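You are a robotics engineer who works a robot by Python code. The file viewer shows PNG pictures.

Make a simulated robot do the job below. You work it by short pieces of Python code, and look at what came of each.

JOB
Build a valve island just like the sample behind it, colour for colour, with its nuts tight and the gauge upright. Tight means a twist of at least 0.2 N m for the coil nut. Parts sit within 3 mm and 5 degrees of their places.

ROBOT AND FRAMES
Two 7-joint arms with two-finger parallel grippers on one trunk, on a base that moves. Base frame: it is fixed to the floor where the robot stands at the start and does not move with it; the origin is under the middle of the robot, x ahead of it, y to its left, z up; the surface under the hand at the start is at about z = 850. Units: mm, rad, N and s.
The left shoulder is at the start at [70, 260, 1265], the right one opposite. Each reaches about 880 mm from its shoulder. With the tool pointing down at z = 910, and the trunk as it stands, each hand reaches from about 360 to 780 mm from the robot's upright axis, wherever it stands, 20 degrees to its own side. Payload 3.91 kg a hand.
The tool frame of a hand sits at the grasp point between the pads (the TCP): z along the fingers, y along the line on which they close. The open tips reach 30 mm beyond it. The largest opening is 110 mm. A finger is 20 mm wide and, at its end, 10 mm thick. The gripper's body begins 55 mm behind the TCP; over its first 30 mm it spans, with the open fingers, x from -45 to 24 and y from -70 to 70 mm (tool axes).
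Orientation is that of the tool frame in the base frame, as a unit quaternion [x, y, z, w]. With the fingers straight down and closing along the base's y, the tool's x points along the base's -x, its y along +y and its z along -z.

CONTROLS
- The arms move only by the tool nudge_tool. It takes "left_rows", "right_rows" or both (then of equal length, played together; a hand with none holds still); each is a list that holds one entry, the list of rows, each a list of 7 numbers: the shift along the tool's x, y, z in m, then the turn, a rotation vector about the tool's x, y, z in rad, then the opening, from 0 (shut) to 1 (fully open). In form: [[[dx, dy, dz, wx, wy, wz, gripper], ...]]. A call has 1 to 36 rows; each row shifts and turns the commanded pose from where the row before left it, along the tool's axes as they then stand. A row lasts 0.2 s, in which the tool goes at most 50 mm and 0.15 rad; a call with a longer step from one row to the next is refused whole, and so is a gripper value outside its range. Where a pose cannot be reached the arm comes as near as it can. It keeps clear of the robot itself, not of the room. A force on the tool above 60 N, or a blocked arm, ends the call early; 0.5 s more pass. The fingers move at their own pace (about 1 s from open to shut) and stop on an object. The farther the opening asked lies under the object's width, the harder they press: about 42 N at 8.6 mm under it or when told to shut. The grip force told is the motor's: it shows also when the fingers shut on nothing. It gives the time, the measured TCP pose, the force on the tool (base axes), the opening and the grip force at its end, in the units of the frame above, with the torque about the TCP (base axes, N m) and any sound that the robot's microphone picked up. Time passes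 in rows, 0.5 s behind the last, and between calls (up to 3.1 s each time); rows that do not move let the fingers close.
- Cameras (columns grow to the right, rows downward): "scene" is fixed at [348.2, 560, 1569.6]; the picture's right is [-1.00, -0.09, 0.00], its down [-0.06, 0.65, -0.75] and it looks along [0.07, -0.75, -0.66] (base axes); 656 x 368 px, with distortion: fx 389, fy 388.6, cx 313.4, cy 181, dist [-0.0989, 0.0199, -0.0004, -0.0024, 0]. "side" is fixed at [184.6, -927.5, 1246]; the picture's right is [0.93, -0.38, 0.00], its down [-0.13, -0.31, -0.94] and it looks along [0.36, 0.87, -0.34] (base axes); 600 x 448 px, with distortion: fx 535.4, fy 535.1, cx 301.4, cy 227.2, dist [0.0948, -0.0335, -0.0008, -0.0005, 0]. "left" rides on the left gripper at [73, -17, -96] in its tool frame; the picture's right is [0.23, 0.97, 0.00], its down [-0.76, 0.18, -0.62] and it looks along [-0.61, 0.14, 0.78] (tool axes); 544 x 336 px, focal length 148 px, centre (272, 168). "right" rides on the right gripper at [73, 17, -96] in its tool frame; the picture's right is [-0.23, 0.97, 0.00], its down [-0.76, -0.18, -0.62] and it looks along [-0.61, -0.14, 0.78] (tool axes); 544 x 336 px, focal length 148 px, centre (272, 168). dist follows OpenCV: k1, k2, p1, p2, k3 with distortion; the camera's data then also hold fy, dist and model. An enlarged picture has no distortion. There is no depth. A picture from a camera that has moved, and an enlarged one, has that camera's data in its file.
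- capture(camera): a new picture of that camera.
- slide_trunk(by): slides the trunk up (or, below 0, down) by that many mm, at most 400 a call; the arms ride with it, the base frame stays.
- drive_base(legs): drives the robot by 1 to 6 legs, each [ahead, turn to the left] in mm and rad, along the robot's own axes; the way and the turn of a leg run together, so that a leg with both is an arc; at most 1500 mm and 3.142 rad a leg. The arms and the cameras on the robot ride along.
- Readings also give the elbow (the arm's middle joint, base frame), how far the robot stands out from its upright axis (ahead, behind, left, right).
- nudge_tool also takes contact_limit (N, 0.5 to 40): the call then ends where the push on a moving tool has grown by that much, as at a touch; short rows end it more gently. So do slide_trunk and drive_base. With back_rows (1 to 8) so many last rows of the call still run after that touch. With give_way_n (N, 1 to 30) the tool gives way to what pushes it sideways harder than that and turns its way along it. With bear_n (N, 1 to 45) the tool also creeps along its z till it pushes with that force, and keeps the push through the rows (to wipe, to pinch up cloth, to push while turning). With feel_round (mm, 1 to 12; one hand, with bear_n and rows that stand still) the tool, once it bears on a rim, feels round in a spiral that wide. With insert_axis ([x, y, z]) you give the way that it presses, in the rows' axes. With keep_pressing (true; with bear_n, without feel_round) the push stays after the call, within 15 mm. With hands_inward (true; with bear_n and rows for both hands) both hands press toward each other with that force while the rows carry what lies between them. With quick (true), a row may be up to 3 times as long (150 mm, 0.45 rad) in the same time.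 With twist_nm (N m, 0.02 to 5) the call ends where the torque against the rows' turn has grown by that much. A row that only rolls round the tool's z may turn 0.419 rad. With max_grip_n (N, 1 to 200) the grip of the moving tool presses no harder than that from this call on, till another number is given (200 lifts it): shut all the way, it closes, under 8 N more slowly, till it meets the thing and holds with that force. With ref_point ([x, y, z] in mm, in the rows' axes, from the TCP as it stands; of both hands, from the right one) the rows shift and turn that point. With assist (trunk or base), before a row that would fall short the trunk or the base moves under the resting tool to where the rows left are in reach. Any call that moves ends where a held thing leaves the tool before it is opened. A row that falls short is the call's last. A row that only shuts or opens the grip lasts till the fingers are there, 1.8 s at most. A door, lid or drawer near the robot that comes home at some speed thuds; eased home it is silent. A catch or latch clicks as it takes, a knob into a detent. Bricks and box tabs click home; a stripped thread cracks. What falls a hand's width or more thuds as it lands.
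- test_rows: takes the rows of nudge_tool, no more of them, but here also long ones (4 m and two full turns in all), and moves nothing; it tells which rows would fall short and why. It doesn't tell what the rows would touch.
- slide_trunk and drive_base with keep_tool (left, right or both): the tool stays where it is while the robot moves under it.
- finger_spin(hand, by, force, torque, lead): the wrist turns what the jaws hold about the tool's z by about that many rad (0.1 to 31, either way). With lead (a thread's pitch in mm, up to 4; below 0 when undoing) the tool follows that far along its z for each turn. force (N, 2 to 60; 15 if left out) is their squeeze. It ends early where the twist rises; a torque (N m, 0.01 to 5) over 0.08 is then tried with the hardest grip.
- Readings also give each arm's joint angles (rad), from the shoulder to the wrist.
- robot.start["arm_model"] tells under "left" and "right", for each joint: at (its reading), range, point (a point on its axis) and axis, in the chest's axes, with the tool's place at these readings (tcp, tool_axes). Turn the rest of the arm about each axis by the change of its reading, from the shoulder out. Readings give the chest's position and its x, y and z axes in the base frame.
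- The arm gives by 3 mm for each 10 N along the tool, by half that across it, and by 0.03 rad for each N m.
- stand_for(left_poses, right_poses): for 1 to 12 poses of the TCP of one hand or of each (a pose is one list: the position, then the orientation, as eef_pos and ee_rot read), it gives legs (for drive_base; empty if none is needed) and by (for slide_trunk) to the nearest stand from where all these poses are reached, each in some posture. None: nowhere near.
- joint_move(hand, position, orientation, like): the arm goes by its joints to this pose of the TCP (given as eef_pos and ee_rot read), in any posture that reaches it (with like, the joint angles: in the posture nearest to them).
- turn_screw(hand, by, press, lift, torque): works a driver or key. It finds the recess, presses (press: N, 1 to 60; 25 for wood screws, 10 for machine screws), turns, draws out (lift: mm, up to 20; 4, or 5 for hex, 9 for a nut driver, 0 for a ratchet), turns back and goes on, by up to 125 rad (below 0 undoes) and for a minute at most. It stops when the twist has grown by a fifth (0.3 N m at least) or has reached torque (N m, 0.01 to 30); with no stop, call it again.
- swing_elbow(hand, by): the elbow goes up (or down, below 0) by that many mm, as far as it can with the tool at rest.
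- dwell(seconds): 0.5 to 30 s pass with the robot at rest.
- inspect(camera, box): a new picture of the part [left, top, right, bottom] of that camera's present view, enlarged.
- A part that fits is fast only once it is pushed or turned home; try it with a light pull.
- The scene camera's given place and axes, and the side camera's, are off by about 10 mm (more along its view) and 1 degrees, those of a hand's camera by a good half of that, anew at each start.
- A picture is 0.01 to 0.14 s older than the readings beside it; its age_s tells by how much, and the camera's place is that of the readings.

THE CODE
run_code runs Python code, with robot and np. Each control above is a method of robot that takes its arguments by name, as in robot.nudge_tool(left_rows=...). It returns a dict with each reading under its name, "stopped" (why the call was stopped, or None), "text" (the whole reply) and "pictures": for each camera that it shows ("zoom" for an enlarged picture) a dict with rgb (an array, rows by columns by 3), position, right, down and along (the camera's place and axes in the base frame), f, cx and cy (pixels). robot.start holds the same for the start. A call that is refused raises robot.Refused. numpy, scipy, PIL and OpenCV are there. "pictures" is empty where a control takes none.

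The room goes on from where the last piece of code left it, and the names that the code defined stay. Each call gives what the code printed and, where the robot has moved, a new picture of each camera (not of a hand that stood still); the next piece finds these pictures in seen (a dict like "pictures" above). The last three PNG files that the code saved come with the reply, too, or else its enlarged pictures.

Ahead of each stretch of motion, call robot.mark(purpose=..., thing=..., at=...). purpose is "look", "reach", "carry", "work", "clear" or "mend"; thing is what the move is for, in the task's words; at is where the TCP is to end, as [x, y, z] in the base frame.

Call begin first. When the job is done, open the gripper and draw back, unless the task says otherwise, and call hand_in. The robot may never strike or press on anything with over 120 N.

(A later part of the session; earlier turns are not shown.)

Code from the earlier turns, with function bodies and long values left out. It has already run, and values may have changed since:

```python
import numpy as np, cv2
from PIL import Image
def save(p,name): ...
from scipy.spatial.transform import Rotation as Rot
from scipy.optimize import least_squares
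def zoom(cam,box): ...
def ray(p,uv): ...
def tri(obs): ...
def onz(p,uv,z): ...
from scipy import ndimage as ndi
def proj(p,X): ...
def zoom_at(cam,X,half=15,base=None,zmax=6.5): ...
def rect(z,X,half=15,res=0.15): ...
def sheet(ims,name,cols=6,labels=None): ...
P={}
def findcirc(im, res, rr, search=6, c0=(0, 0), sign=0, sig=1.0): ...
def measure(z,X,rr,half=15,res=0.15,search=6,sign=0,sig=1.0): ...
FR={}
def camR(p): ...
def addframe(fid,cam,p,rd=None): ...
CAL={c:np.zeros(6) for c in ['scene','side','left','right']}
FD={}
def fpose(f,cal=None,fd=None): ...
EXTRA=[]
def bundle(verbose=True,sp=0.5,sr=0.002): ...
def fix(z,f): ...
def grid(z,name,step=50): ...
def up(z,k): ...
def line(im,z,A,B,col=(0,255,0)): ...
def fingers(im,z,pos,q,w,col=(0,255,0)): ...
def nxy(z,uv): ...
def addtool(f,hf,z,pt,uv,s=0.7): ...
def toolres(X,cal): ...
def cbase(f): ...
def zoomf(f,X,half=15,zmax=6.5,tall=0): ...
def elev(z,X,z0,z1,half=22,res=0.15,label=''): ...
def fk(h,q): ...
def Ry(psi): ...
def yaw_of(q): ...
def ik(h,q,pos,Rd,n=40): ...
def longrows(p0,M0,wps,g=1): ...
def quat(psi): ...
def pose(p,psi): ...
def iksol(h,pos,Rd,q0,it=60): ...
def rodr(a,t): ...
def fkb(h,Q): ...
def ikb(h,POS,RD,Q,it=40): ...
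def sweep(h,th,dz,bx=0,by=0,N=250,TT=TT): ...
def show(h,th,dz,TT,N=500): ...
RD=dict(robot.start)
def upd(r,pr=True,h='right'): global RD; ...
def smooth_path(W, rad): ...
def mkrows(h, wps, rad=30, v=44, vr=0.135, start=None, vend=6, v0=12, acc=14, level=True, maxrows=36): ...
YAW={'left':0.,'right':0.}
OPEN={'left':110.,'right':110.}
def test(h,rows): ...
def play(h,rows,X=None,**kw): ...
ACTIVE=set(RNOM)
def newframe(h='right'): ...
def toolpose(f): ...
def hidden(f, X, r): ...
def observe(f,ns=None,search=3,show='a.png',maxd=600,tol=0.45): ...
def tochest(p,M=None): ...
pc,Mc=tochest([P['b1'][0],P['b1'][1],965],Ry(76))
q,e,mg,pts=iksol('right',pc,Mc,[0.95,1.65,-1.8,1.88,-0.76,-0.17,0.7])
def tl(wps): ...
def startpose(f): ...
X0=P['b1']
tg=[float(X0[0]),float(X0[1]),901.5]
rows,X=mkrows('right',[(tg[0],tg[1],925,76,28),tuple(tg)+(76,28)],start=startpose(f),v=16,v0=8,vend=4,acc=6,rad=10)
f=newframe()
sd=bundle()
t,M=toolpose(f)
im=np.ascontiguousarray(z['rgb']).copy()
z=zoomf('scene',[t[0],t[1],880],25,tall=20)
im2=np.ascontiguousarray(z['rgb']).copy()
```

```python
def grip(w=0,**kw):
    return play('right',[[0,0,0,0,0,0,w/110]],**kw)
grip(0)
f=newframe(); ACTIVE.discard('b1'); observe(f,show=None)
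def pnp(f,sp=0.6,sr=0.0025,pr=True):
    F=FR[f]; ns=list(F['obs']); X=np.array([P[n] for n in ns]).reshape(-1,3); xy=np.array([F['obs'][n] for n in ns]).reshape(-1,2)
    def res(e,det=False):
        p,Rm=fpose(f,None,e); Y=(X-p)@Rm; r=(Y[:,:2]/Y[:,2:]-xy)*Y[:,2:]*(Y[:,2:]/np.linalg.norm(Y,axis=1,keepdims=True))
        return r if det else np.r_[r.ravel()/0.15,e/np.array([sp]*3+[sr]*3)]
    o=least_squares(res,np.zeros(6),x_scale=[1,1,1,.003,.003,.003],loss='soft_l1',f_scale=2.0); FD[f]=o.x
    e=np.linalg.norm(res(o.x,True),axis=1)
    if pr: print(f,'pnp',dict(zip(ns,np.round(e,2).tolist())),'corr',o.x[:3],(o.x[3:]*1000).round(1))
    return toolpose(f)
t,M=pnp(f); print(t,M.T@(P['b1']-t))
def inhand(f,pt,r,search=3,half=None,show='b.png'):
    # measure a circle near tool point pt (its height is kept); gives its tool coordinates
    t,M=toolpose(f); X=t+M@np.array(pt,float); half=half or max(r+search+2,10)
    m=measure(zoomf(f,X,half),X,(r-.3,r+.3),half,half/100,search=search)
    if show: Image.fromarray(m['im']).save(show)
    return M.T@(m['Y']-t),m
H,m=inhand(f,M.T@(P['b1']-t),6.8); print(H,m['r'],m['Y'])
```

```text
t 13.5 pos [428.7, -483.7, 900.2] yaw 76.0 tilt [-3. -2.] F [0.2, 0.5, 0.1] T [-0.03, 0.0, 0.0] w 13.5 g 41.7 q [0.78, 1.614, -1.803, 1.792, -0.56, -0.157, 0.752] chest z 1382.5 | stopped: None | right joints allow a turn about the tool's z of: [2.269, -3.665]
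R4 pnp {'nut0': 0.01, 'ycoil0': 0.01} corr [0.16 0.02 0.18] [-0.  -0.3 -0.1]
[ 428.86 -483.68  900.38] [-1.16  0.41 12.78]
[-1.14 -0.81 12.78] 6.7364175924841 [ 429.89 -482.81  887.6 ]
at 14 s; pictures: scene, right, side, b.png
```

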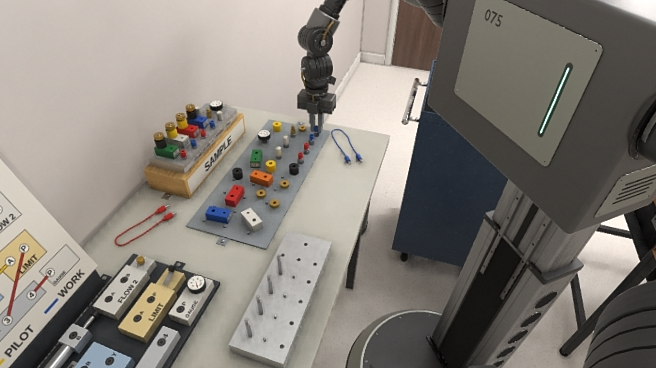

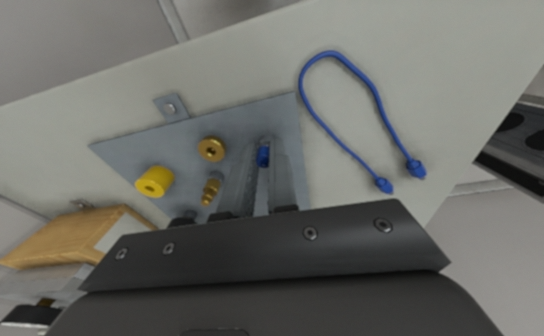

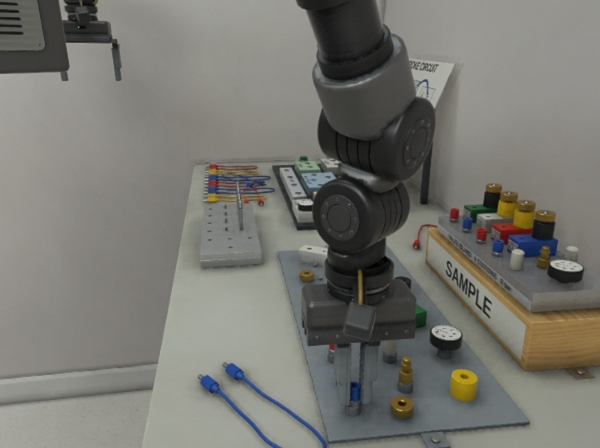

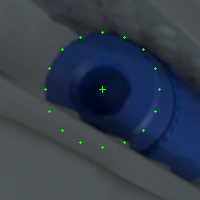

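```python
CENT=[(m['xy'],12.8)]
def centres(X,cal):
    out=[]
    F=FR['R4']; Mt=Rot.from_quat(F['q']).as_matrix(); p,Rm=fpose('R4',cal['right'],np.zeros(6))
    for xy,zt in CENT:
        o=Mt.T@(p-F['tcp']); d=Mt.T@Rm@np.r_[xy,1]; out.append((o+d*(zt-o[2])/d[2])[1]/0.1)
    return np.array(out)
EXTRA.append(centres); sd=bundle(False); H,m=inhand(f,H,6.8,show=None); print(H,CAL['right'])
t,M=toolpose(f)
def above(target,psi,H,z):
    d=Ry(psi)@np.array([H[0],H[1],0]); return (float(target[0]-d[0]),float(target[1]-d[1]),float(z))
tg=above(P['f4'],166,H,933)
rows,X=mkrows('right',[(t[0],t[1],965,76,0),(445,-200,975,121,0),(tg[0],tg[1],965,166,0),tg+(166,0)],rad=[0,35,200,22,0],start=(t,M),v0=7,acc=10,vend=5)
print(len(rows),test('right',rows)); print(X[:6],X[-6:])
robot.mark(purpose='carry',thing='blue fitting',at=list(tg))
play('right',rows,X)
f=newframe(); observe(f,show='a.png'); sd=bundle(); t,M=toolpose(f)
H,m=inhand(f,H,6.8,show=None); print(H,m['r'],m['Y'],P['f4'])
def look3(f,X,half=18,tall=18,name='b.png',marks=()):
    ims=[]
    for g in [f,'side','scene']:
        z=zoomf(g,X,half,tall=tall); im=np.ascontiguousarray(z['rgb']).copy()
        for A in marks:
            u=proj(z,A); cv2.drawMarker(im,(int(round(u[0])),int(round(u[1]))),(0,255,0),0,7,1)
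        h,w=im.shape[:2]; u=proj(z,X); l=int(np.clip(u[0]-200,0,w-400)); ims.append(im[:,l:l+400])
    sheet(ims,name,3)
look3(f,P['f4']+[0,0,12],marks=[P['f4']])
```

```text
[-1.08 -0.09 12.78] [ 8.   -4.98  8.03  0.   -0.01  0.  ]
20 every row is in reach
[[ 428.94 -483.63  907.13   76.03    0.  ]
 [ 428.94 -483.63  923.5    76.02    0.  ]
 [ 429.15 -479.98  948.98   76.59    0.  ]
 [ 430.79 -450.91  966.07   81.19    0.  ]
 [ 433.19 -408.66  967.64   87.9     0.  ]
 [ 435.58 -366.4   969.13   94.6     0.  ]] [[413.15  13.07 967.63 154.15   0.  ]
 [407.89  48.27 966.42 159.63   0.  ]
 [403.78  75.75 964.47 163.9    0.  ]
 [401.88  88.49 950.27 165.88   0.  ]
 [401.77  89.23 937.81 166.     0.  ]
 [401.77  89.23 933.   166.     0.  ]]
t 18.0 pos [402.2, 91.4, 934.7] yaw 165.6 tilt [-6. -1.] F [0.0, -0.1, -0.6] T [-0.01, 0.02, -0.03] w 13.5 g 41.3 q [1.36, 0.171, -1.977, 1.812, -1.183, -0.3, 0.724] chest z 1382.3 | stopped: None | right joints allow a turn about the tool's z of: [2.269, -3.84]
scene [-6.4 -5.6 -0.7] [-6.7  9.5  2.2] sd [1.2 0.9 1.1]
side [ 0.9 -5.7  7.4] [-0.2  0.4  2.8] sd [0.9 0.7 0.8]
left [ 0.1 -2.3  9.2] [0.7 2.5 3.9] sd [0.7 0.7 0.7]
right [ 8. -5.  8.] [  2.1 -11.7  -0.1] sd [0.2 0.4 0.5]
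scene 31 rms 0.09 max 0.22 nut1 
side 31 rms 0.05 max 0.11 kcoil0 
L0 8 rms 0.04 max 0.07 f4 (array([-0.1,  0.1,  0.1]), array([ 0.5,  0.1, -0.2]))
R0 20 rms 0.08 max 0.17 r1 (array([ 0. , -0.4, -0.5]), array([-0.7,  1.5, -0.3]))
R1 24 rms 0.07 max 0.17 nut1 (array([0.1, 0.1, 0.1]), array([ 2. , -0.5, -0.9]))
R2 5 rms 0.09 max 0.13 b2 (array([-0.6,  0.1,  0.5]), array([ 0.1, -0.2, -0.1]))
R3 3 rms 0.05 max 0.06 b1 (array([0.3, 0.2, 0.2]), array([ 0. ,  0. , -0.2]))
R4 2 rms 0.04 max 0.06 nut0 (array([0.2, 0.1, 0.2]), array([-0. , -0.2,  0.1]))
R5 7 rms 0.04 max 0.06 sf (array([-0.1, -0.1, -0. ]), array([0.5, 0. , 0.9]))
[ 0.29  0.3  12.77] 6.665493848217344 [402.25  90.89 921.88] [400.91  89.79 876.66]
at 18 s; pictures: scene, right, side, a.png, b.png
```

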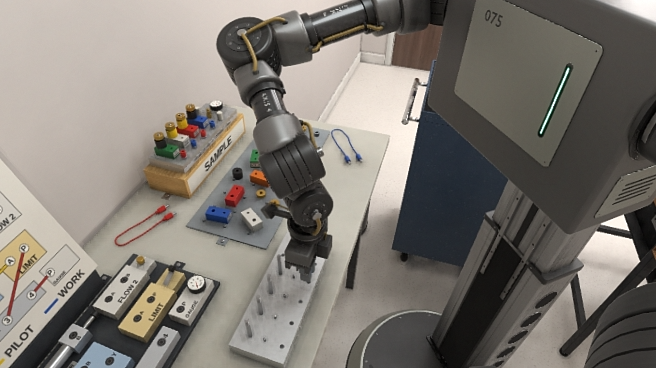

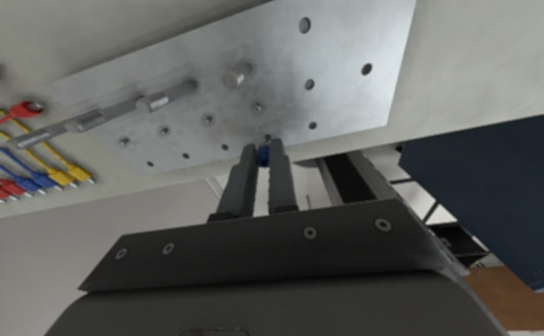

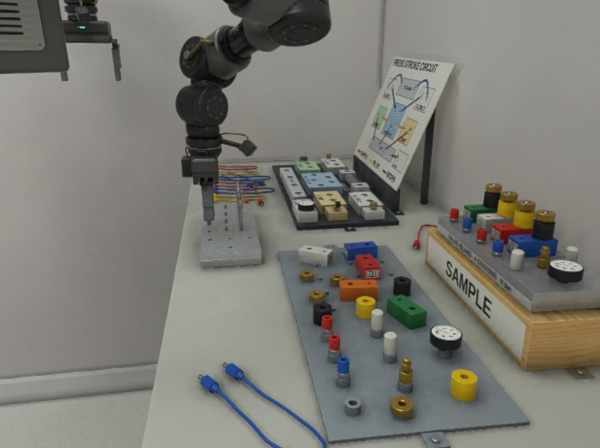

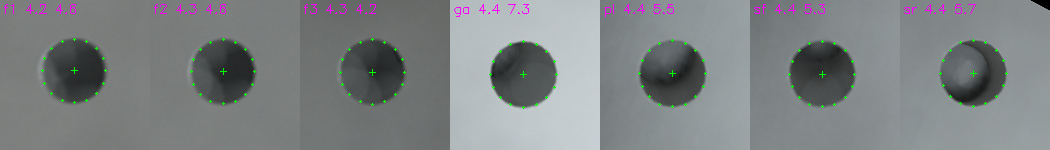

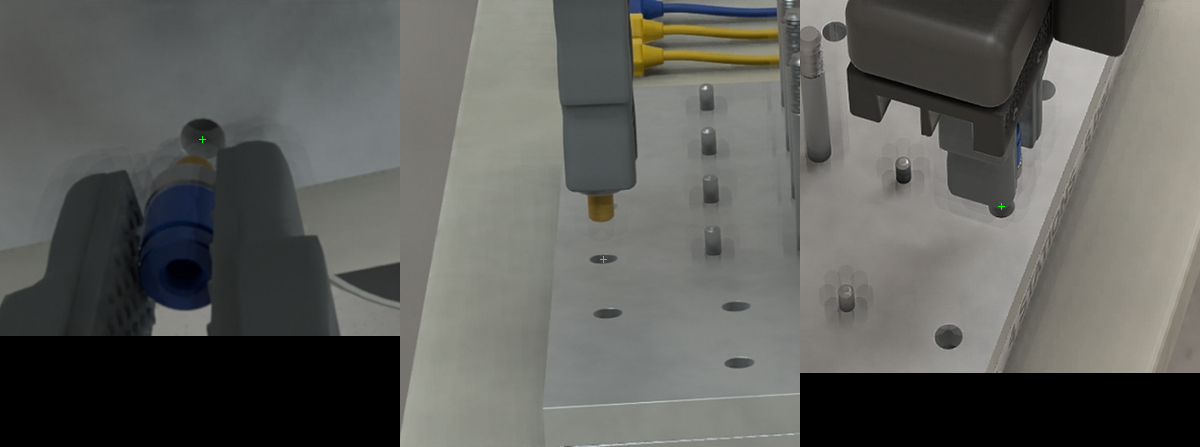

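```python
z=zoomf('side',[t[0],t[1],895],10,tall=10)
e1=elev(z,[t[0],t[1]],872,915,half=15,res=0.07,label='side')
zh=zoomf(f,[t[0],t[1],905],10,tall=10)
e2=elev(zh,[t[0],t[1]],872,935,half=15,res=0.1,label='hand')
sheet([e1,e2],'a.png',2); save(up(zh,2),'b.png')
print(t,M)
```

```text
[402.12  91.26 934.65] [[ 0.97 -0.25 -0.01]
 [-0.25 -0.97 -0.  ]
 [-0.01  0.   -1.  ]]
at 18 s; pictures: a.png, b.png
```

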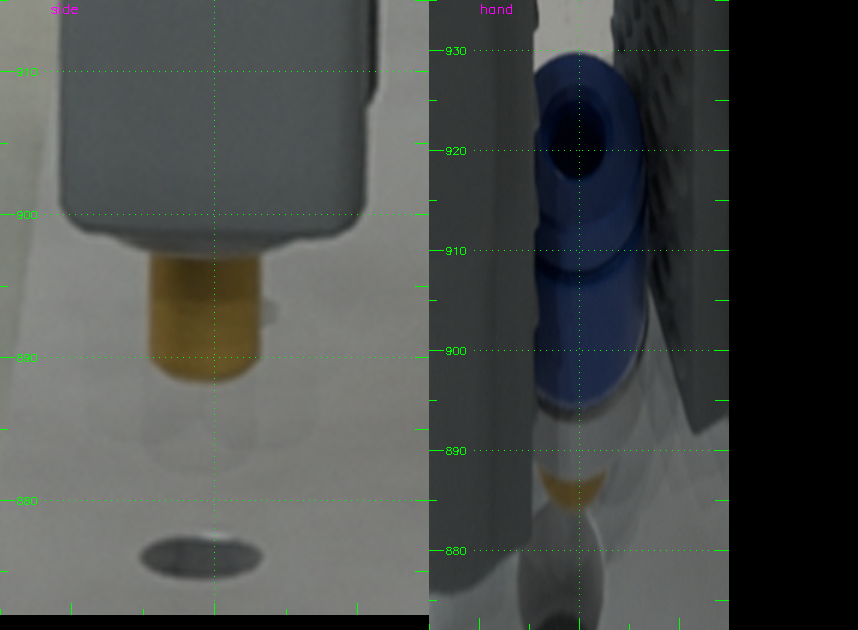

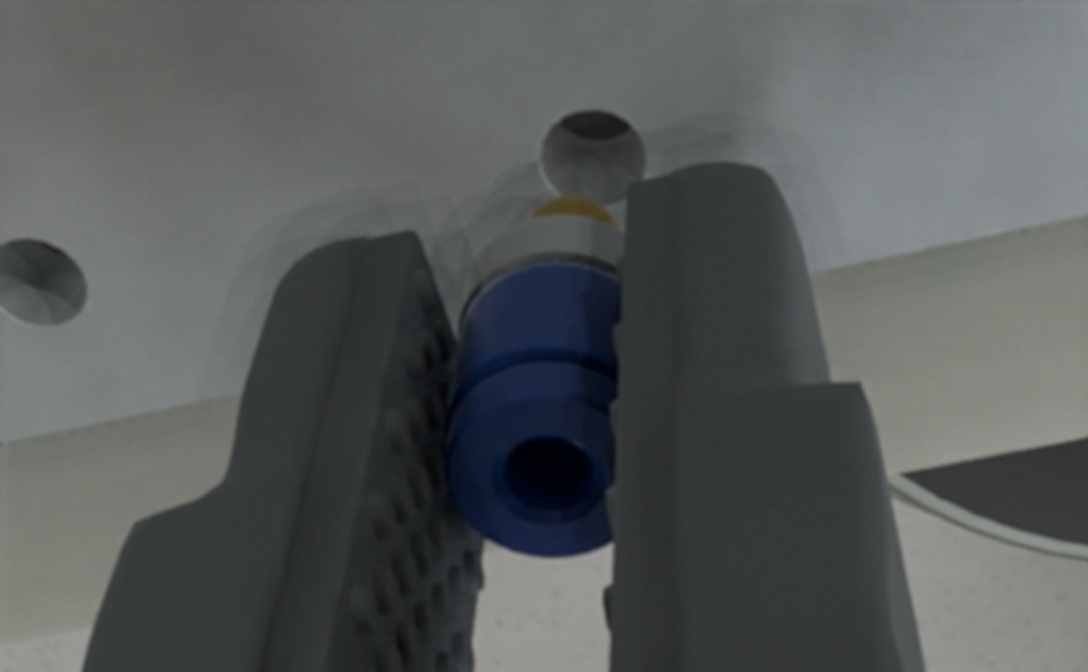

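```python
TIP=np.array([-0.4,0.15,45.3])
def rel(f,tip,target,n=3,psi=None,g=0,level=True,pose=None):
    # rows that bring tool point tip to target; sideways part first
    t,M=pose or toolpose(f); y=yaw_of(Rot.from_matrix(M).as_quat()) if psi is None else psi
    M1=Ry(y) if level else M; t1=np.array(target)-M1@tip; rv=Rot.from_matrix(M1@M.T).as_rotvec()
    rows=[];p=t;Mc=M
    for k in range(1,n+1):
        s=k/n; a=min(1,s*1.6); a=a*a*(3-2*a); sz=s*s*(3-2*s)*0.5+0.5*s
        Mk=Rot.from_rotvec(rv*a).as_matrix()@M; pk=t+(t1-t)*[a,a,sz]
        rows.append([float(u) for u in list(Mc.T@(pk-p)/1000)+list(Rot.from_matrix(Mc.T@Mk).as_rotvec())+[g/110]]); p=pk;Mc=Mk
    return rows,t1
rows,t1=rel(f,TIP,P['f4']+[0,0,2.0],4,psi=166)
robot.mark(purpose='carry',thing='blue fitting',at=[float(v) for v in t1])
play('right',rows); print(t1)
f=newframe(); observe(f,show=None); t,M=pnp(f); print(t+M@TIP-P['f4'])
look3(f,P['f4']+[0,0,6],marks=[P['f4']])
```

```text
t 19.1 pos [401.8, 89.1, 924.0] yaw 166.2 tilt [ 4. -0.] F [-0.4, -0.4, 0.0] T [-0.02, -0.01, -0.03] w 13.5 g 41.4 q [1.34, 0.164, -2.005, 1.785, -1.154, -0.325, 0.696] chest z 1386.1 | stopped: None | right joints allow a turn about the tool's z of: [2.269, -3.84]
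[401.33  89.84 923.96]
R6 pnp {'f1': 0.04, 'f2': 0.04, 'f3': 0.01, 'ga': 0.03, 'pl': 0.04, 'sf': 0.03, 'sr': 0.02} corr [-0.69  0.69 -1.14] [-0.8  0.8 -1.5]
[-0.08 -0.11  0.91]
at 19 s; pictures: scene, right, side, b.png
```

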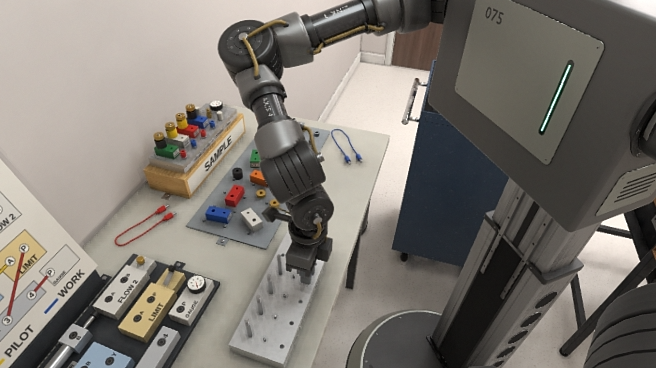

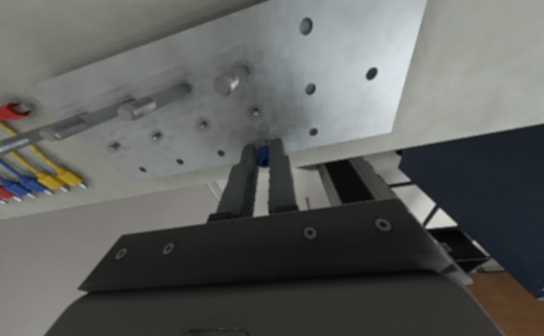

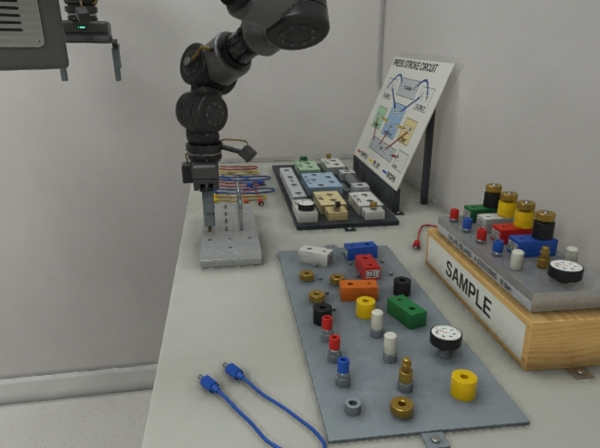

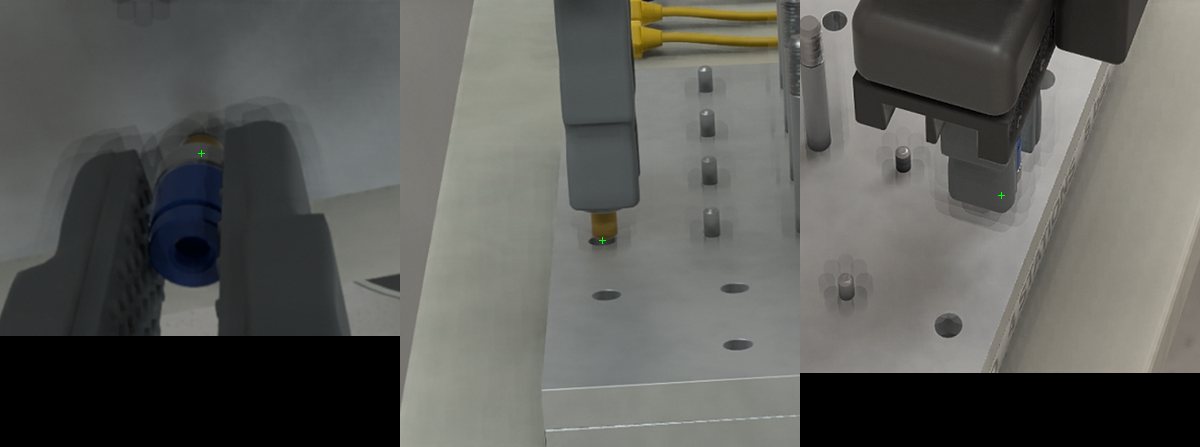

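```python
def down(d,n,g=0,side=(0,0)):
    # straight down in the base frame, d mm in n rows
    M=Rot.from_quat(RD['right_ee_rot']).as_matrix()
    rows=[]
    for k in range(n):
        v=M.T@np.array([side[0]*(k==0),side[1]*(k==0),-d/n])/1000; rows.append([float(v[0]),float(v[1]),float(v[2]),0,0,0,g/110])
    return rows
robot.mark(purpose='work',thing='blue fitting',at=[float(t[0]),float(t[1]),float(t[2]-11)])
r=play('right',down(14,7),contact_limit=10); print(r['text'])
f=newframe(); observe(f,show=None); t,M=pnp(f); print(t+M@TIP-P['f4'])
H,m=inhand(f,[0,0,13.3],6.8,show=None); print(H)
look3(f,P['f4']+[0,0,6],marks=[P['f4']])
```

```text
t 21.1 pos [403.1, 89.8, 913.4] yaw 166.2 tilt [ 2. -0.] F [-1.0, -0.2, -5.0] T [0.01, 0.03, 0.03] w 13.5 g 42.1 q [1.319, 0.161, -2.011, 1.761, -1.141, -0.333, 0.675] chest z 1385.9 | stopped: stopped in row 7 (right hand): the force on the tool changed by as much as was asked; the commanded pose now lies on the row's line, as far along as the tool got | right joints allow a turn about the tool's z of: [2.443, -3.84] stopped in row 7 (right hand): the force on the tool changed by as much as was asked; the commanded pose now lies on the row's line, as far along as the tool got
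time: 21.1
left_eef_pos: [235.4, 526.1, 1169.6]
left_ee_rot: [-0.616, 0.788, -0.001, 0.0]
left_ft_force: [-0.7, 0.5, 0.2]
left_torque: [-0.01, 0.0, 0.01]
left_gripper_width: 110.1
left_grip_force: 0.1
left_joint angles: [2.107, 0.976, -2.155, 2.138, -1.304, 0.178, -2.709]
left_elbow: [26.8, 620.5, 1491.6]
right_eef_pos: [403.1, 89.8, 913.4]
right_ee_rot: [0.993, -0.12, 0.001, 0.0]
right_ft_force: [-1.0, -0.2, -5.0]
right_torque: [0.01, 0.03, 0.03]
right_gripper_width: 13.5
right_grip_force: 42.1
right_joint angles: [1.319, 0.161, -2.011, 1.761, -1.141, -0.333, 0.675]
right_elbow: [513.6, -90.3, 1279.5]
right joints allow a turn about the tool's z of: [2.443, -3.84]
trunk travel left (down, up): [-896.0, 44.0]
robot x, y, heading: [4.7, 0.8, 0.42]
stands out: [501.0, 284.0, 638.0, 358.0]
chest position: [0.9, 0.6, 1385.9]
chest axes: [[0.9125, 0.409, -0.0004], [-0.409, 0.9125, -0.0001], [0.0003, 0.0003, 1.0]]
stopped in row 7 (right hand): the force on the tool changed by as much as was asked; the commanded pose now lies on the row's line, as far along as the tool got
R7 pnp {'f1': 0.02, 'f2': 0.03, 'f3': 0.05, 'ga': 0.02, 'pl': 0.03, 'sf': 0.02, 'sr': 0.01} corr [-1.33  0.91  1.17] [ 0.3  0.5 -0.6]
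[ 0.5   0.87 -7.39]
[ 0.53  1.13 13.3 ]
at 21 s; pictures: scene, right, side, b.png
```

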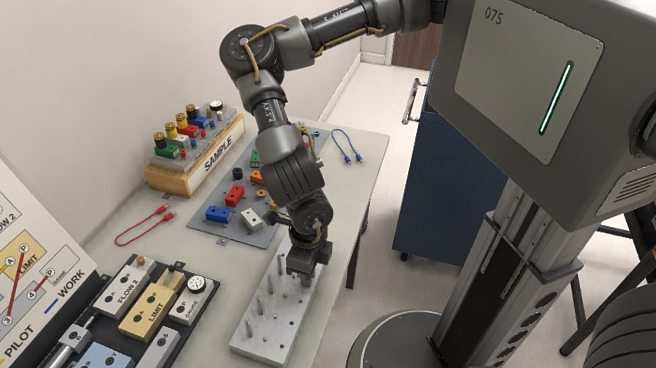

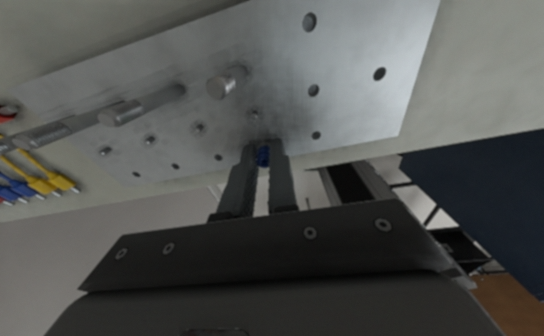

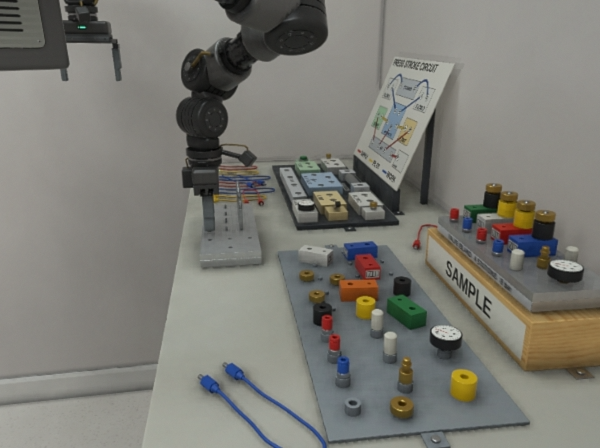

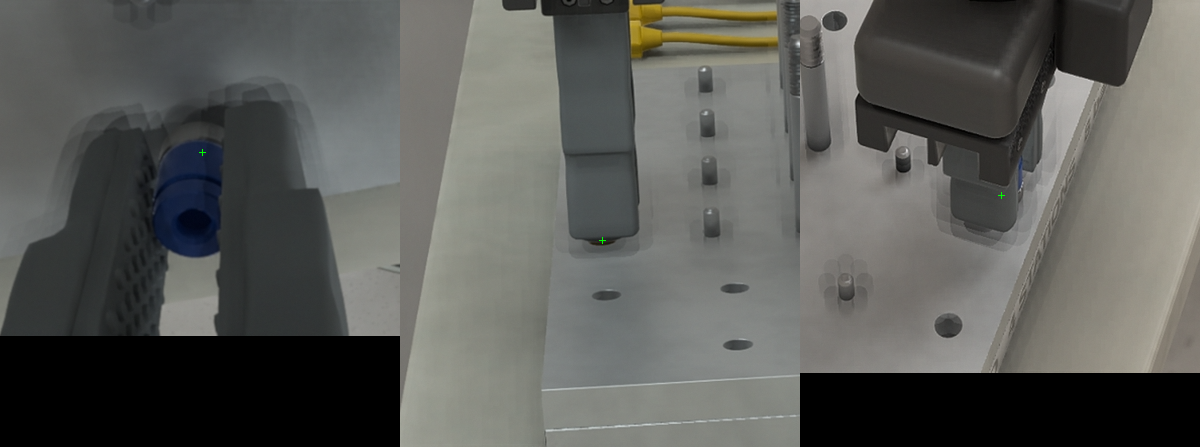

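```python
Z=lambda n,g=0:[[0,0,0,0,0,0,g/110]]*n
r=play('right',Z(5),bear_n=25)
f=newframe(); observe(f,show=None); t,M=pnp(f); print(t+M@TIP-P['f4'])
H,m=inhand(f,[0,0,13.3],6.8,show=None); print(H,m['Y'])
look3(f,P['f4']+[0,0,6],marks=[P['f4']])
```

```text
t 22.3 pos [402.1, 89.6, 912.3] yaw 166.2 tilt [8. 3.] F [0.1, -1.2, 25.1] T [-0.06, -0.01, -0.03] w 13.5 g 42.0 q [1.312, 0.161, -2.011, 1.752, -1.138, -0.34, 0.665] chest z 1384.2 | stopped: None | right joints allow a turn about the tool's z of: [2.443, -3.84] heard: snap
R8 pnp {'f1': 0.02, 'f2': 0.02, 'f3': 0.02, 'ga': 0.03, 'pl': 0.03, 'sf': 0.03, 'sr': 0.01} corr [-0.6   0.5  -0.68] [-0.1  0.5  0.1]
[  0.53   0.39 -10.34]
[-0.32  0.4  13.3 ] [401.2   89.83 898.32]
at 22 s; pictures: scene, side, b.png
```

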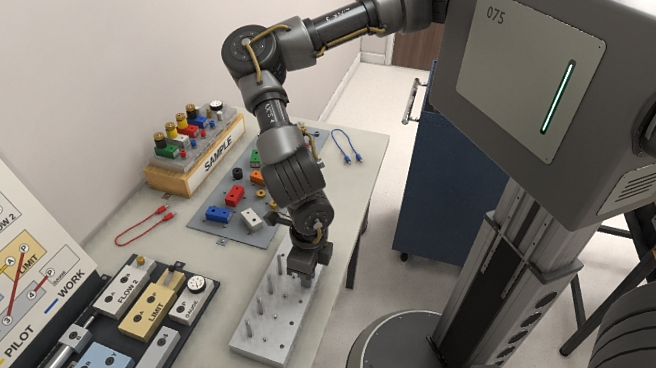

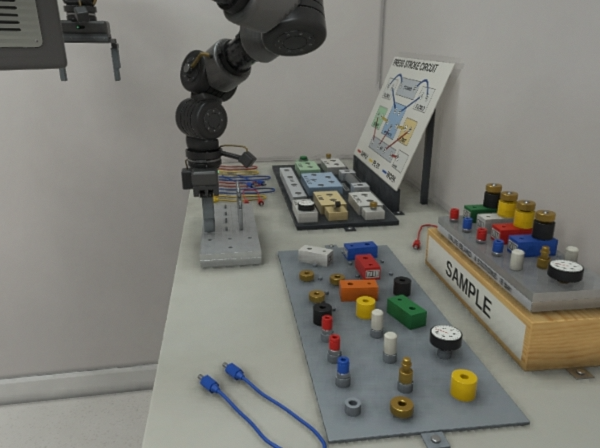

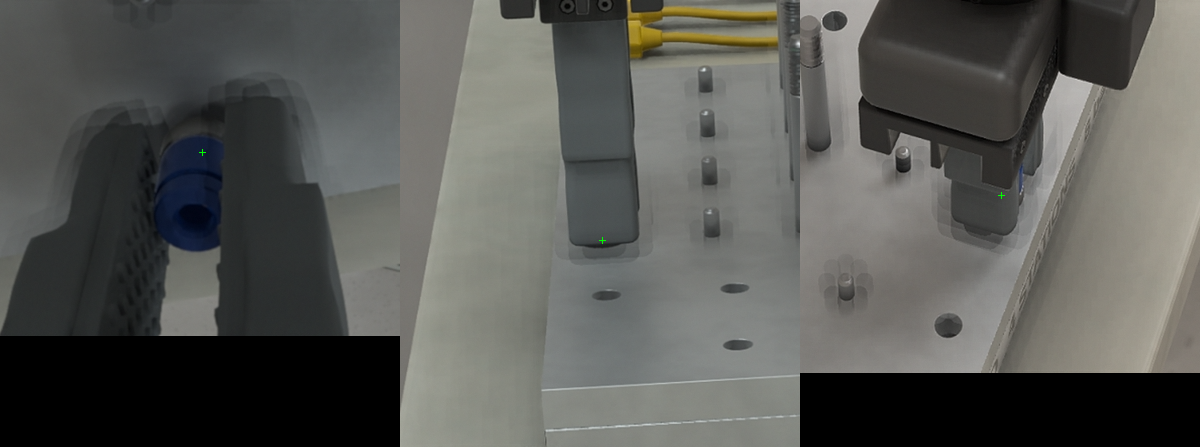

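```python
r=play('right',down(-2.4,2)+Z(2))
f=newframe(); observe(f,show=None); t,M=pnp(f); print(t+M@TIP-P['f4'])
H,m=inhand(f,[0,0,13.3],6.8,show=None); print(H,m['Y'])
```

```text
t 23.2 pos [402.2, 89.6, 912.3] yaw 166.1 tilt [4. 2.] F [-0.2, -1.5, 17.9] T [-0.06, 0.0, 0.0] w 13.5 g 42.3 q [1.312, 0.161, -2.011, 1.754, -1.14, -0.342, 0.667] chest z 1385.2 | stopped: None | right joints allow a turn about the tool's z of: [2.443, -3.84]
R9 pnp {'f1': 0.02, 'f2': 0.01, 'f3': 0.02, 'ga': 0.02, 'pl': 0.02, 'sf': 0.04, 'sr': 0.02} corr [-0.56  0.49 -0.73] [-0.   0.5  0.1]
[  0.48   0.32 -10.38]
[-0.42  0.34 13.3 ] [401.2   89.88 898.27]
at 23 s; pictures: scene, side, 373_zoom.png, 374_zoom.png, 375_zoom.png
```

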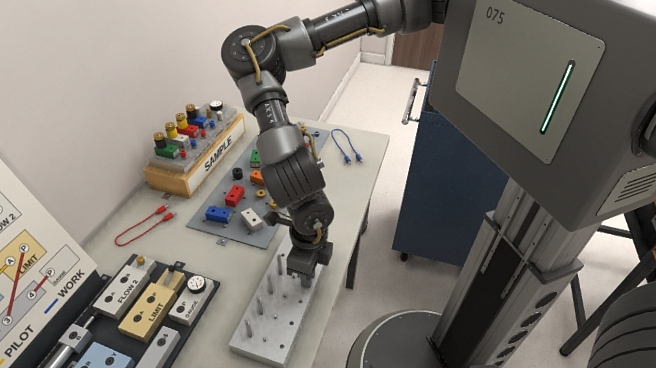

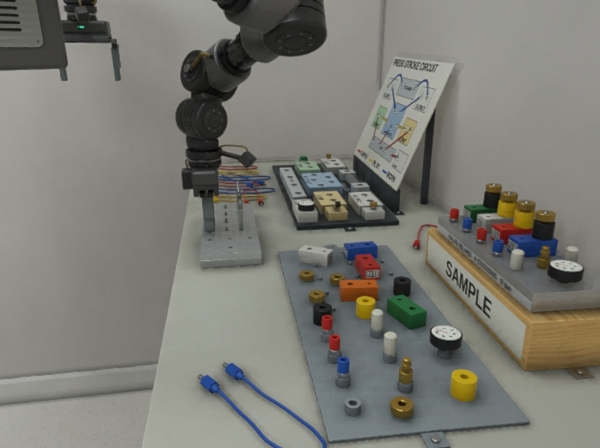

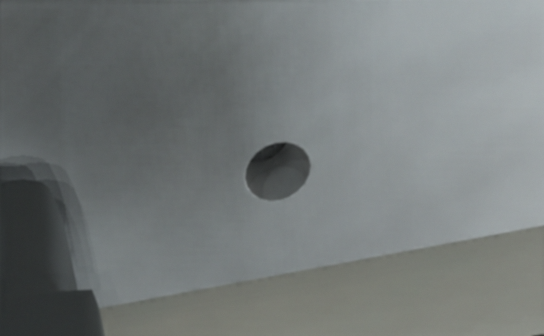

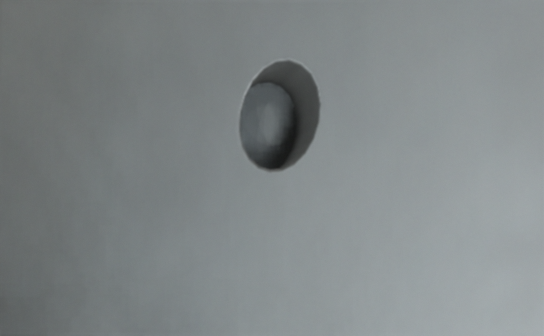

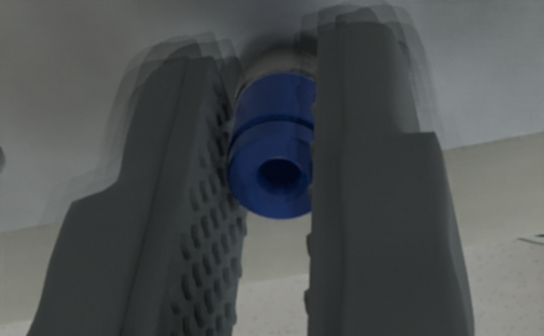

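```python
r=play('right',down(-7.8,3)+Z(2))
f=newframe(); observe(f,show=None); t,M=pnp(f); print(t+M@TIP-P['f4'])
H,m=inhand(f,[0,0,13.3],6.8,show='b.png'); print(H,m['Y'])
```

```text
t 24.3 pos [402.3, 89.6, 912.4] yaw 166.1 tilt [2. 2.] F [0.2, 2.3, -0.3] T [0.06, -0.01, 0.0] w 13.5 g 42.2 q [1.312, 0.164, -2.009, 1.759, -1.14, -0.342, 0.668] chest z 1386.5 | stopped: None | right joints allow a turn about the tool's z of: [2.443, -3.84]
R10 pnp {'f1': 0.01, 'f2': 0.01, 'f3': 0.02, 'ga': 0.02, 'pl': 0.02, 'sf': 0.02, 'sr': 0.02} corr [-0.85  0.52 -0.11] [ 0.4  0.4 -0.2]
[ 0.2   0.38 -9.67]
[ 0.34  0.51 13.3 ] [401.68  89.57 898.99]
at 24 s; pictures: scene, side, b.png
```

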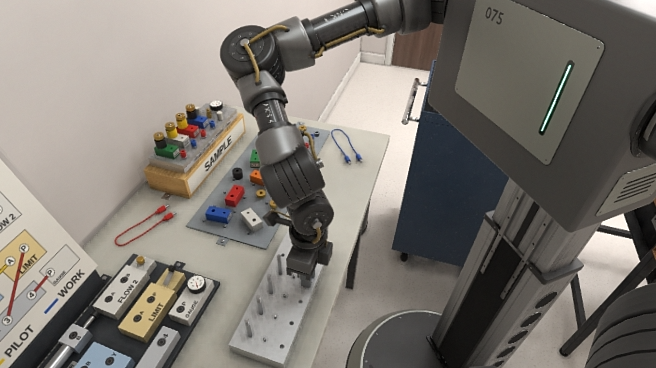

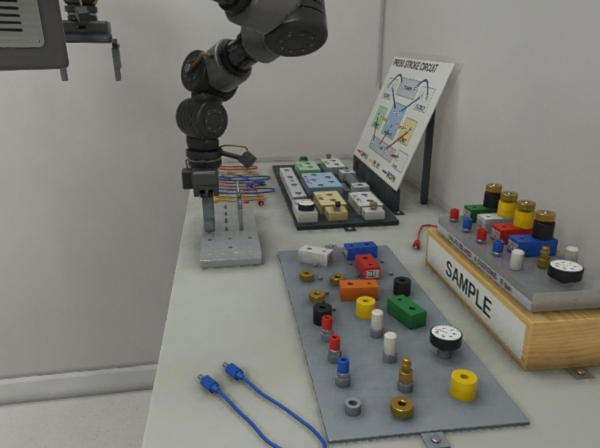

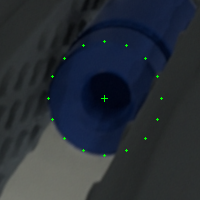

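```python
r=play('right',down(-2.5,2)+Z(2))
f=newframe(); observe(f,show=None); t,M=pnp(f); print(t+M@TIP-P['f4'])
H,m=inhand(f,[0,0,13.3],6.8,show='b.png'); print(H,m['Y'])
```

```text
t 25.2 pos [402.4, 89.5, 912.5] yaw 166.2 tilt [2. 4.] F [-0.5, 2.6, -8.3] T [0.11, 0.05, -0.04] w 13.5 g 42.1 q [1.312, 0.166, -2.007, 1.761, -1.14, -0.342, 0.67] chest z 1385.9 | stopped: None | right joints allow a turn about the tool's z of: [2.443, -3.84]
R11 pnp {'f1': 0.01, 'f2': 0.01, 'f3': 0.02, 'ga': 0.02, 'pl': 0.02, 'sf': 0.03, 'sr': 0.02} corr [-0.86  0.5  -0.11] [ 0.4  0.4 -0.3]
[ 0.29  0.34 -9.57]
[ 0.23  0.44 13.3 ] [401.68  89.57 899.09]
at 25 s; pictures: scene, side, b.png
```

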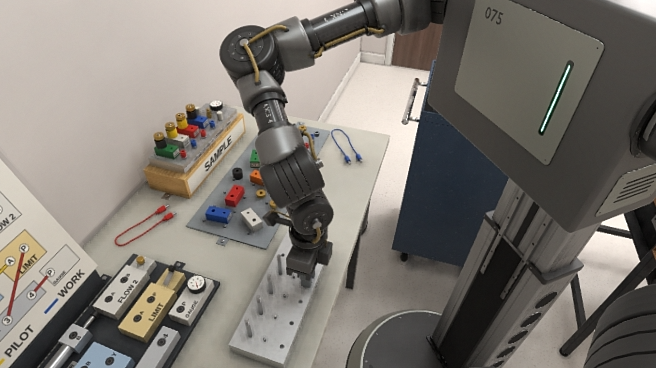

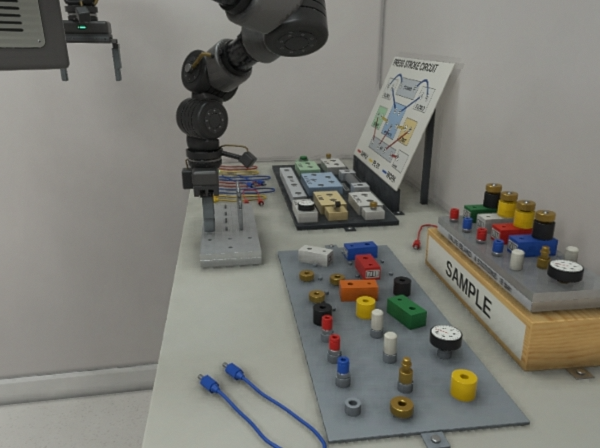

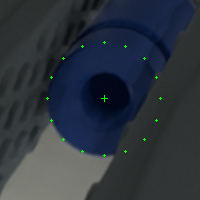

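```python
def locate(pr=False,show=None,ns=None):
    global f,t,M
    f=newframe(); observe(f,show=show,ns=ns); t,M=pnp(f,pr=pr)
    if not pr: print(f,len(FR[f]['obs']),'marks; tcp',t,'corr',FD[f][:3])
    return t,M
def rdpose():
    # readings with the last picture's correction
    e=FD.get(f,np.zeros(6)); return np.array(RD['right_eef_pos'])+e[:3], Rot.from_rotvec(e[3:]).as_matrix()@Rot.from_quat(RD['right_ee_rot']).as_matrix()
def goto(wps,purpose,thing,rad,start=None,**kw):
    rows,X=mkrows('right',wps,rad=rad,start=start or rdpose(),**{**dict(v0=7,acc=10,vend=5),**kw})
    tx=test('right',rows)
    if 'every row' not in tx: raise RuntimeError(tx)
    robot.mark(purpose=purpose,thing=thing,at=[float(v) for v in wps[-1][:3]])
    return play('right',rows,X)
def release(w,thing,up=60):
    p=RD['right_eef_pos']; robot.mark(purpose='clear',thing=thing,at=[float(v) for v in p]); return grip(w)
ACTIVE.discard('f4')
release(28,'blue fitting')
p,_=rdpose(); X0=P['b2']
goto([(p[0],p[1],965,166,28),(445,-190,972,121,28),(X0[0],X0[1],962,76,28),(X0[0],X0[1],901,76,28)],'reach','blue fitting',[0,30,200,35,0])
locate(show='a.png'); H,m=inhand(f,M.T@(P['b2']-t),6.8,show=None); print(H,m['Y']-P['b2'])
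def elv(g,n,z0,z1,half=22,res=0.15):
    X=P[n] if isinstance(n,str) else np.array(n); return elev(zoomf(g,[X[0],X[1],(z0+z1)/2],half*.7,tall=(z1-z0)/2),X,z0,z1,half=half,res=res,label=n if isinstance(n,str) else '')
sheet([elv('scene','f4',865,910)],'b.png')
```

```text
t 26.6 pos [402.6, 89.6, 912.4] yaw 166.2 tilt [0. 4.] F [-0.6, 0.8, -0.1] T [0.02, 0.01, 0.0] w 28.3 g 0.0 q [1.312, 0.164, -2.005, 1.756, -1.14, -0.339, 0.667] chest z 1385.3 | stopped: None | right joints allow a turn about the tool's z of: [2.443, -3.84]
t 30.8 pos [441.8, -434.2, 905.2] yaw 76.4 tilt [ 1. -4.] F [0.2, -0.2, -0.2] T [-0.04, 0.02, -0.01] w 28.3 g 0.0 q [1.176, 1.552, -2.126, 1.871, -0.648, -0.253, 0.859] chest z 1385.0 | stopped: None | right joints allow a turn about the tool's z of: [2.094, -3.84]
R12 4 marks; tcp [ 441.39 -432.08  906.07] corr [-0.41  2.12  0.87]
[ 1.78  0.7  18.67] [ 0.05 -0.09  0.  ]
at 31 s; pictures: scene, right, side, a.png, b.png
```

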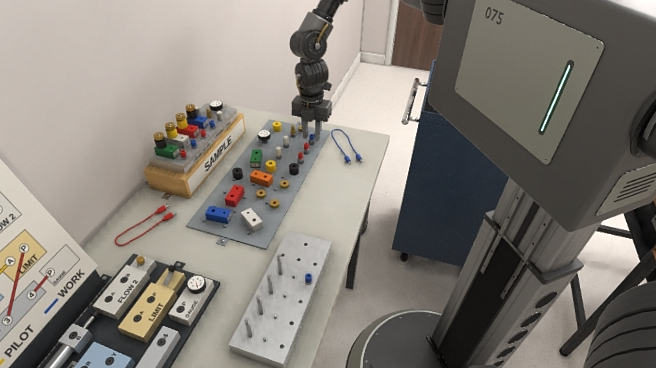

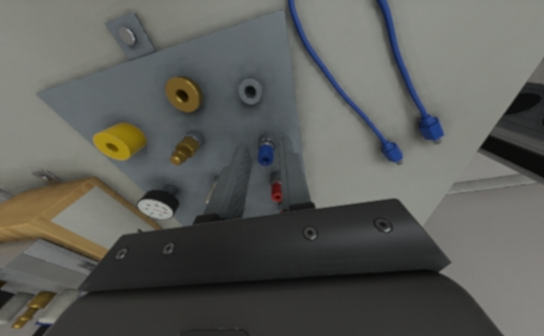

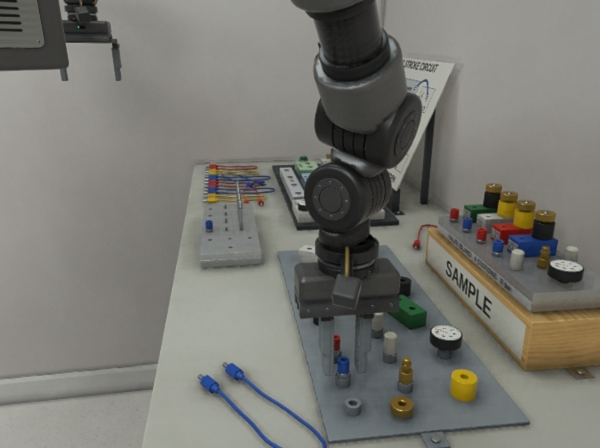

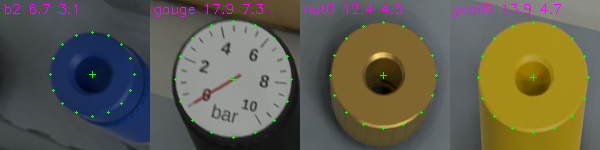

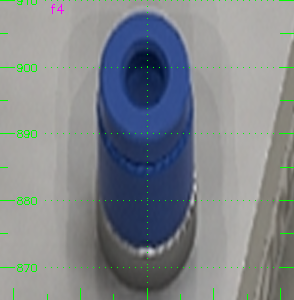

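```python
def settle_grip(H,want,thing,dpsi=0.,**kw):
    d=(np.array(H)-want)/1000; w=OPEN['right']/110; rows=[]
    lev=Rot.from_matrix(M.T@Ry(yaw_of(Rot.from_matrix(M).as_quat())+dpsi)).as_rotvec()
    if abs(d[1])>0.0004 or abs(d[0])>0.001 or abs(d[2])>0.001 or abs(dpsi)>0.8:
        rows=[[float(v) for v in list(d*k)+list(lev*k)+[w]] for k in(0.6,0.4)]
    robot.mark(purpose='reach',thing=thing,at=[float(v) for v in t+M@d*1000])
    return play('right',rows+[[0,0,0,0,0,0,0]],**kw)
settle_grip(H,[0,0,13],'blue fitting'); ACTIVE.discard('b2')
locate(); H,m=inhand(f,M.T@(P['b2']-t),6.8,show=None); print(H,m['Y']-P['b2'])
```

```text
t 32.1 pos [440.2, -437.9, 899.1] yaw 76.4 tilt [2. 4.] F [-0.2, -0.1, 0.0] T [-0.03, -0.02, -0.03] w 13.6 g 42.8 q [1.159, 1.543, -2.136, 1.854, -0.613, -0.239, 0.846] chest z 1385.0 | stopped: None | right joints allow a turn about the tool's z of: [2.094, -3.84]
R13 2 marks; tcp [ 439.96 -437.72  898.82] corr [-0.24  0.18 -0.28]
[-3.91  0.62 11.43] [ 0.05 -0.1   0.  ]
at 32 s; pictures: scene, right, side, 412_zoom.png, 413_zoom.png, 414_zoom.png
```

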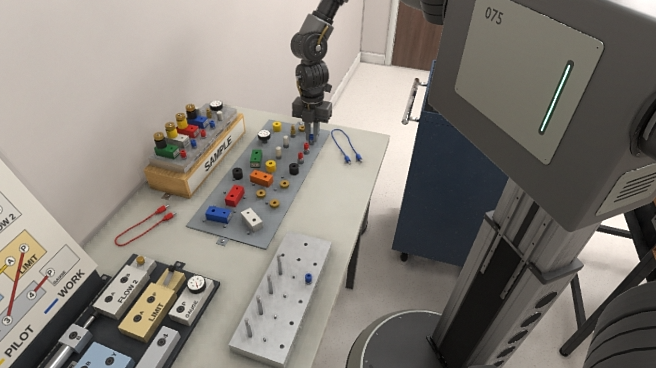

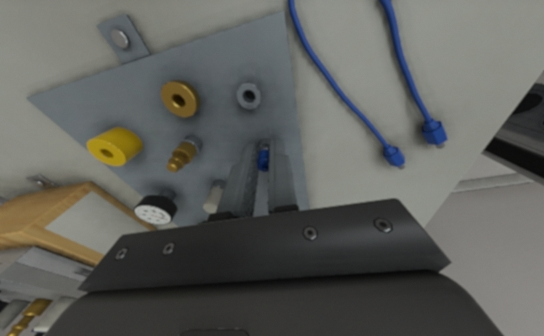

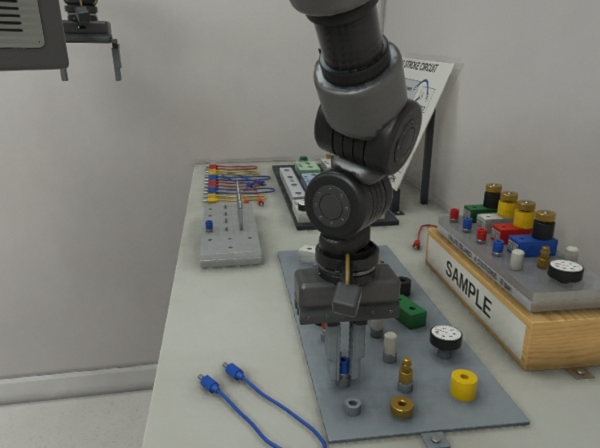

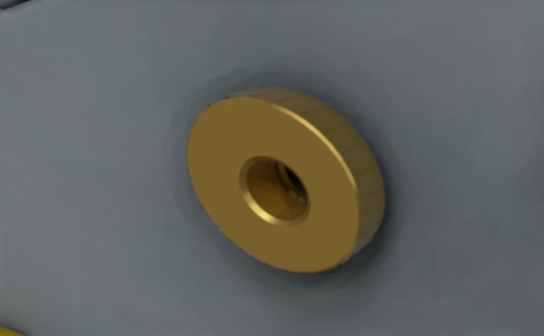

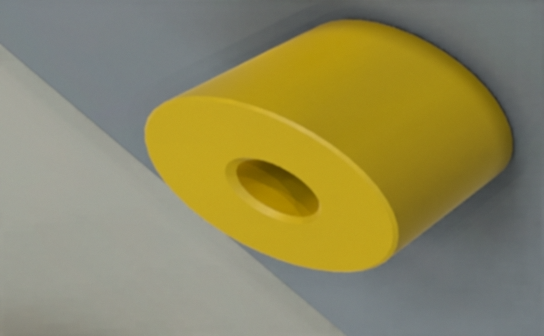

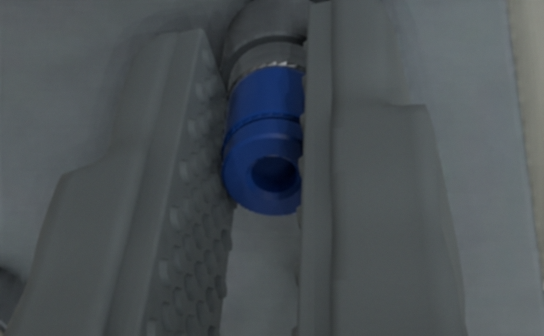

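```python
def carry(hole,L,psi,thing,gap=8,zt=965,via=(445,-200)):
    p,_=rdpose(); y0=YAW['right']; X0=P[hole] if isinstance(hole,str) else hole
    tg=above(X0,psi,H,X0[2]+gap+H[2]+L)
    W=[(p[0],p[1],zt,y0,0)]+([(via[0],via[1],zt+8,y0+(psi-y0)*0.45,0)] if via else [])+[(tg[0],tg[1],zt,psi,0),tg+(psi,0)]
    return goto(W,'carry',thing,[0,35]+([200] if via else [])+[25,0])
def stem_side(Xg,wid=7.8,show=None):
    # brass stem seen by the side camera: sideways offset from Xg and the height of its tip
    z=zoomf('side',Xg,10,tall=10); res=0.07; half=12; z0=Xg[2]-8; z1=Xg[2]+12
    d=np.array(Xg[:2])-z['position'][:2]; d/=np.linalg.norm(d); r=np.array([d[1],-d[0]])
    s=np.arange(-half,half,res); h=np.arange(z1,z0,-res)
    G=np.stack(np.broadcast_arrays(Xg[0]+r[0]*s[None,:],Xg[1]+r[1]*s[None,:],h[:,None]),-1)
    uv=proj(z,G.reshape(-1,3)).reshape(len(h),len(s),2).astype(np.float32)
    im=cv2.remap(np.asarray(z['rgb']),uv[...,0],uv[...,1],cv2.INTER_CUBIC).astype(float)
    b=(im[...,0]-im[...,2])/(im.sum(-1)/3+10); mk=b>0.33
    lb,n=ndi.label(mk); 
    if n==0: return None
    k=np.argmax(ndi.sum(mk,lb,range(1,n+1)))+1; mk=lb==k; rowsum=mk.sum(1)*res
    low=np.where(rowsum>1.5)[0].max(); use=[i for i in range(max(0,low-int(5/res)),low-int(2/res)) if rowsum[i]>5]
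    if not use: return None
    c=np.mean([s[mk[i]].mean() for i in use])
    return dict(off=c,r=r,ztip=h[low]+1.0,w=np.mean(rowsum[use]))
carry('f2',32,166,'blue fitting')
locate(); H,m=inhand(f,[H[0],0,H[2]],6.8,show=None); TIP=H+[0,0,32]; Xg=t+M@TIP; s=stem_side(Xg); print(H,Xg-P['f2'],s)
look3(f,P['f2']+[0,0,10],marks=[P['f2'],Xg])
```

```text
t 36.7 pos [433.0, 189.2, 926.4] yaw 165.6 tilt [ 2. -0.] F [-0.5, 0.1, -0.8] T [-0.01, 0.01, -0.02] w 13.6 g 42.3 q [1.365, -0.052, -1.991, 1.377, -1.129, -0.127, 0.546] chest z 1385.8 | stopped: None | right joints allow a turn about the tool's z of: [2.618, -3.84]
R14 4 marks; tcp [432.61 188.63 925.5 ] corr [-0.39 -0.57 -0.9 ]
[-4.25 -0.15 11.43] [3.6  2.94 5.42] {'off': np.float64(0.9931395348837735), 'r': array([ 0.98, -0.21]), 'ztip': np.float64(883.4455023826661), 'w': np.float64(7.550232558139536)}
at 37 s; pictures: scene, right, side, b.png
```

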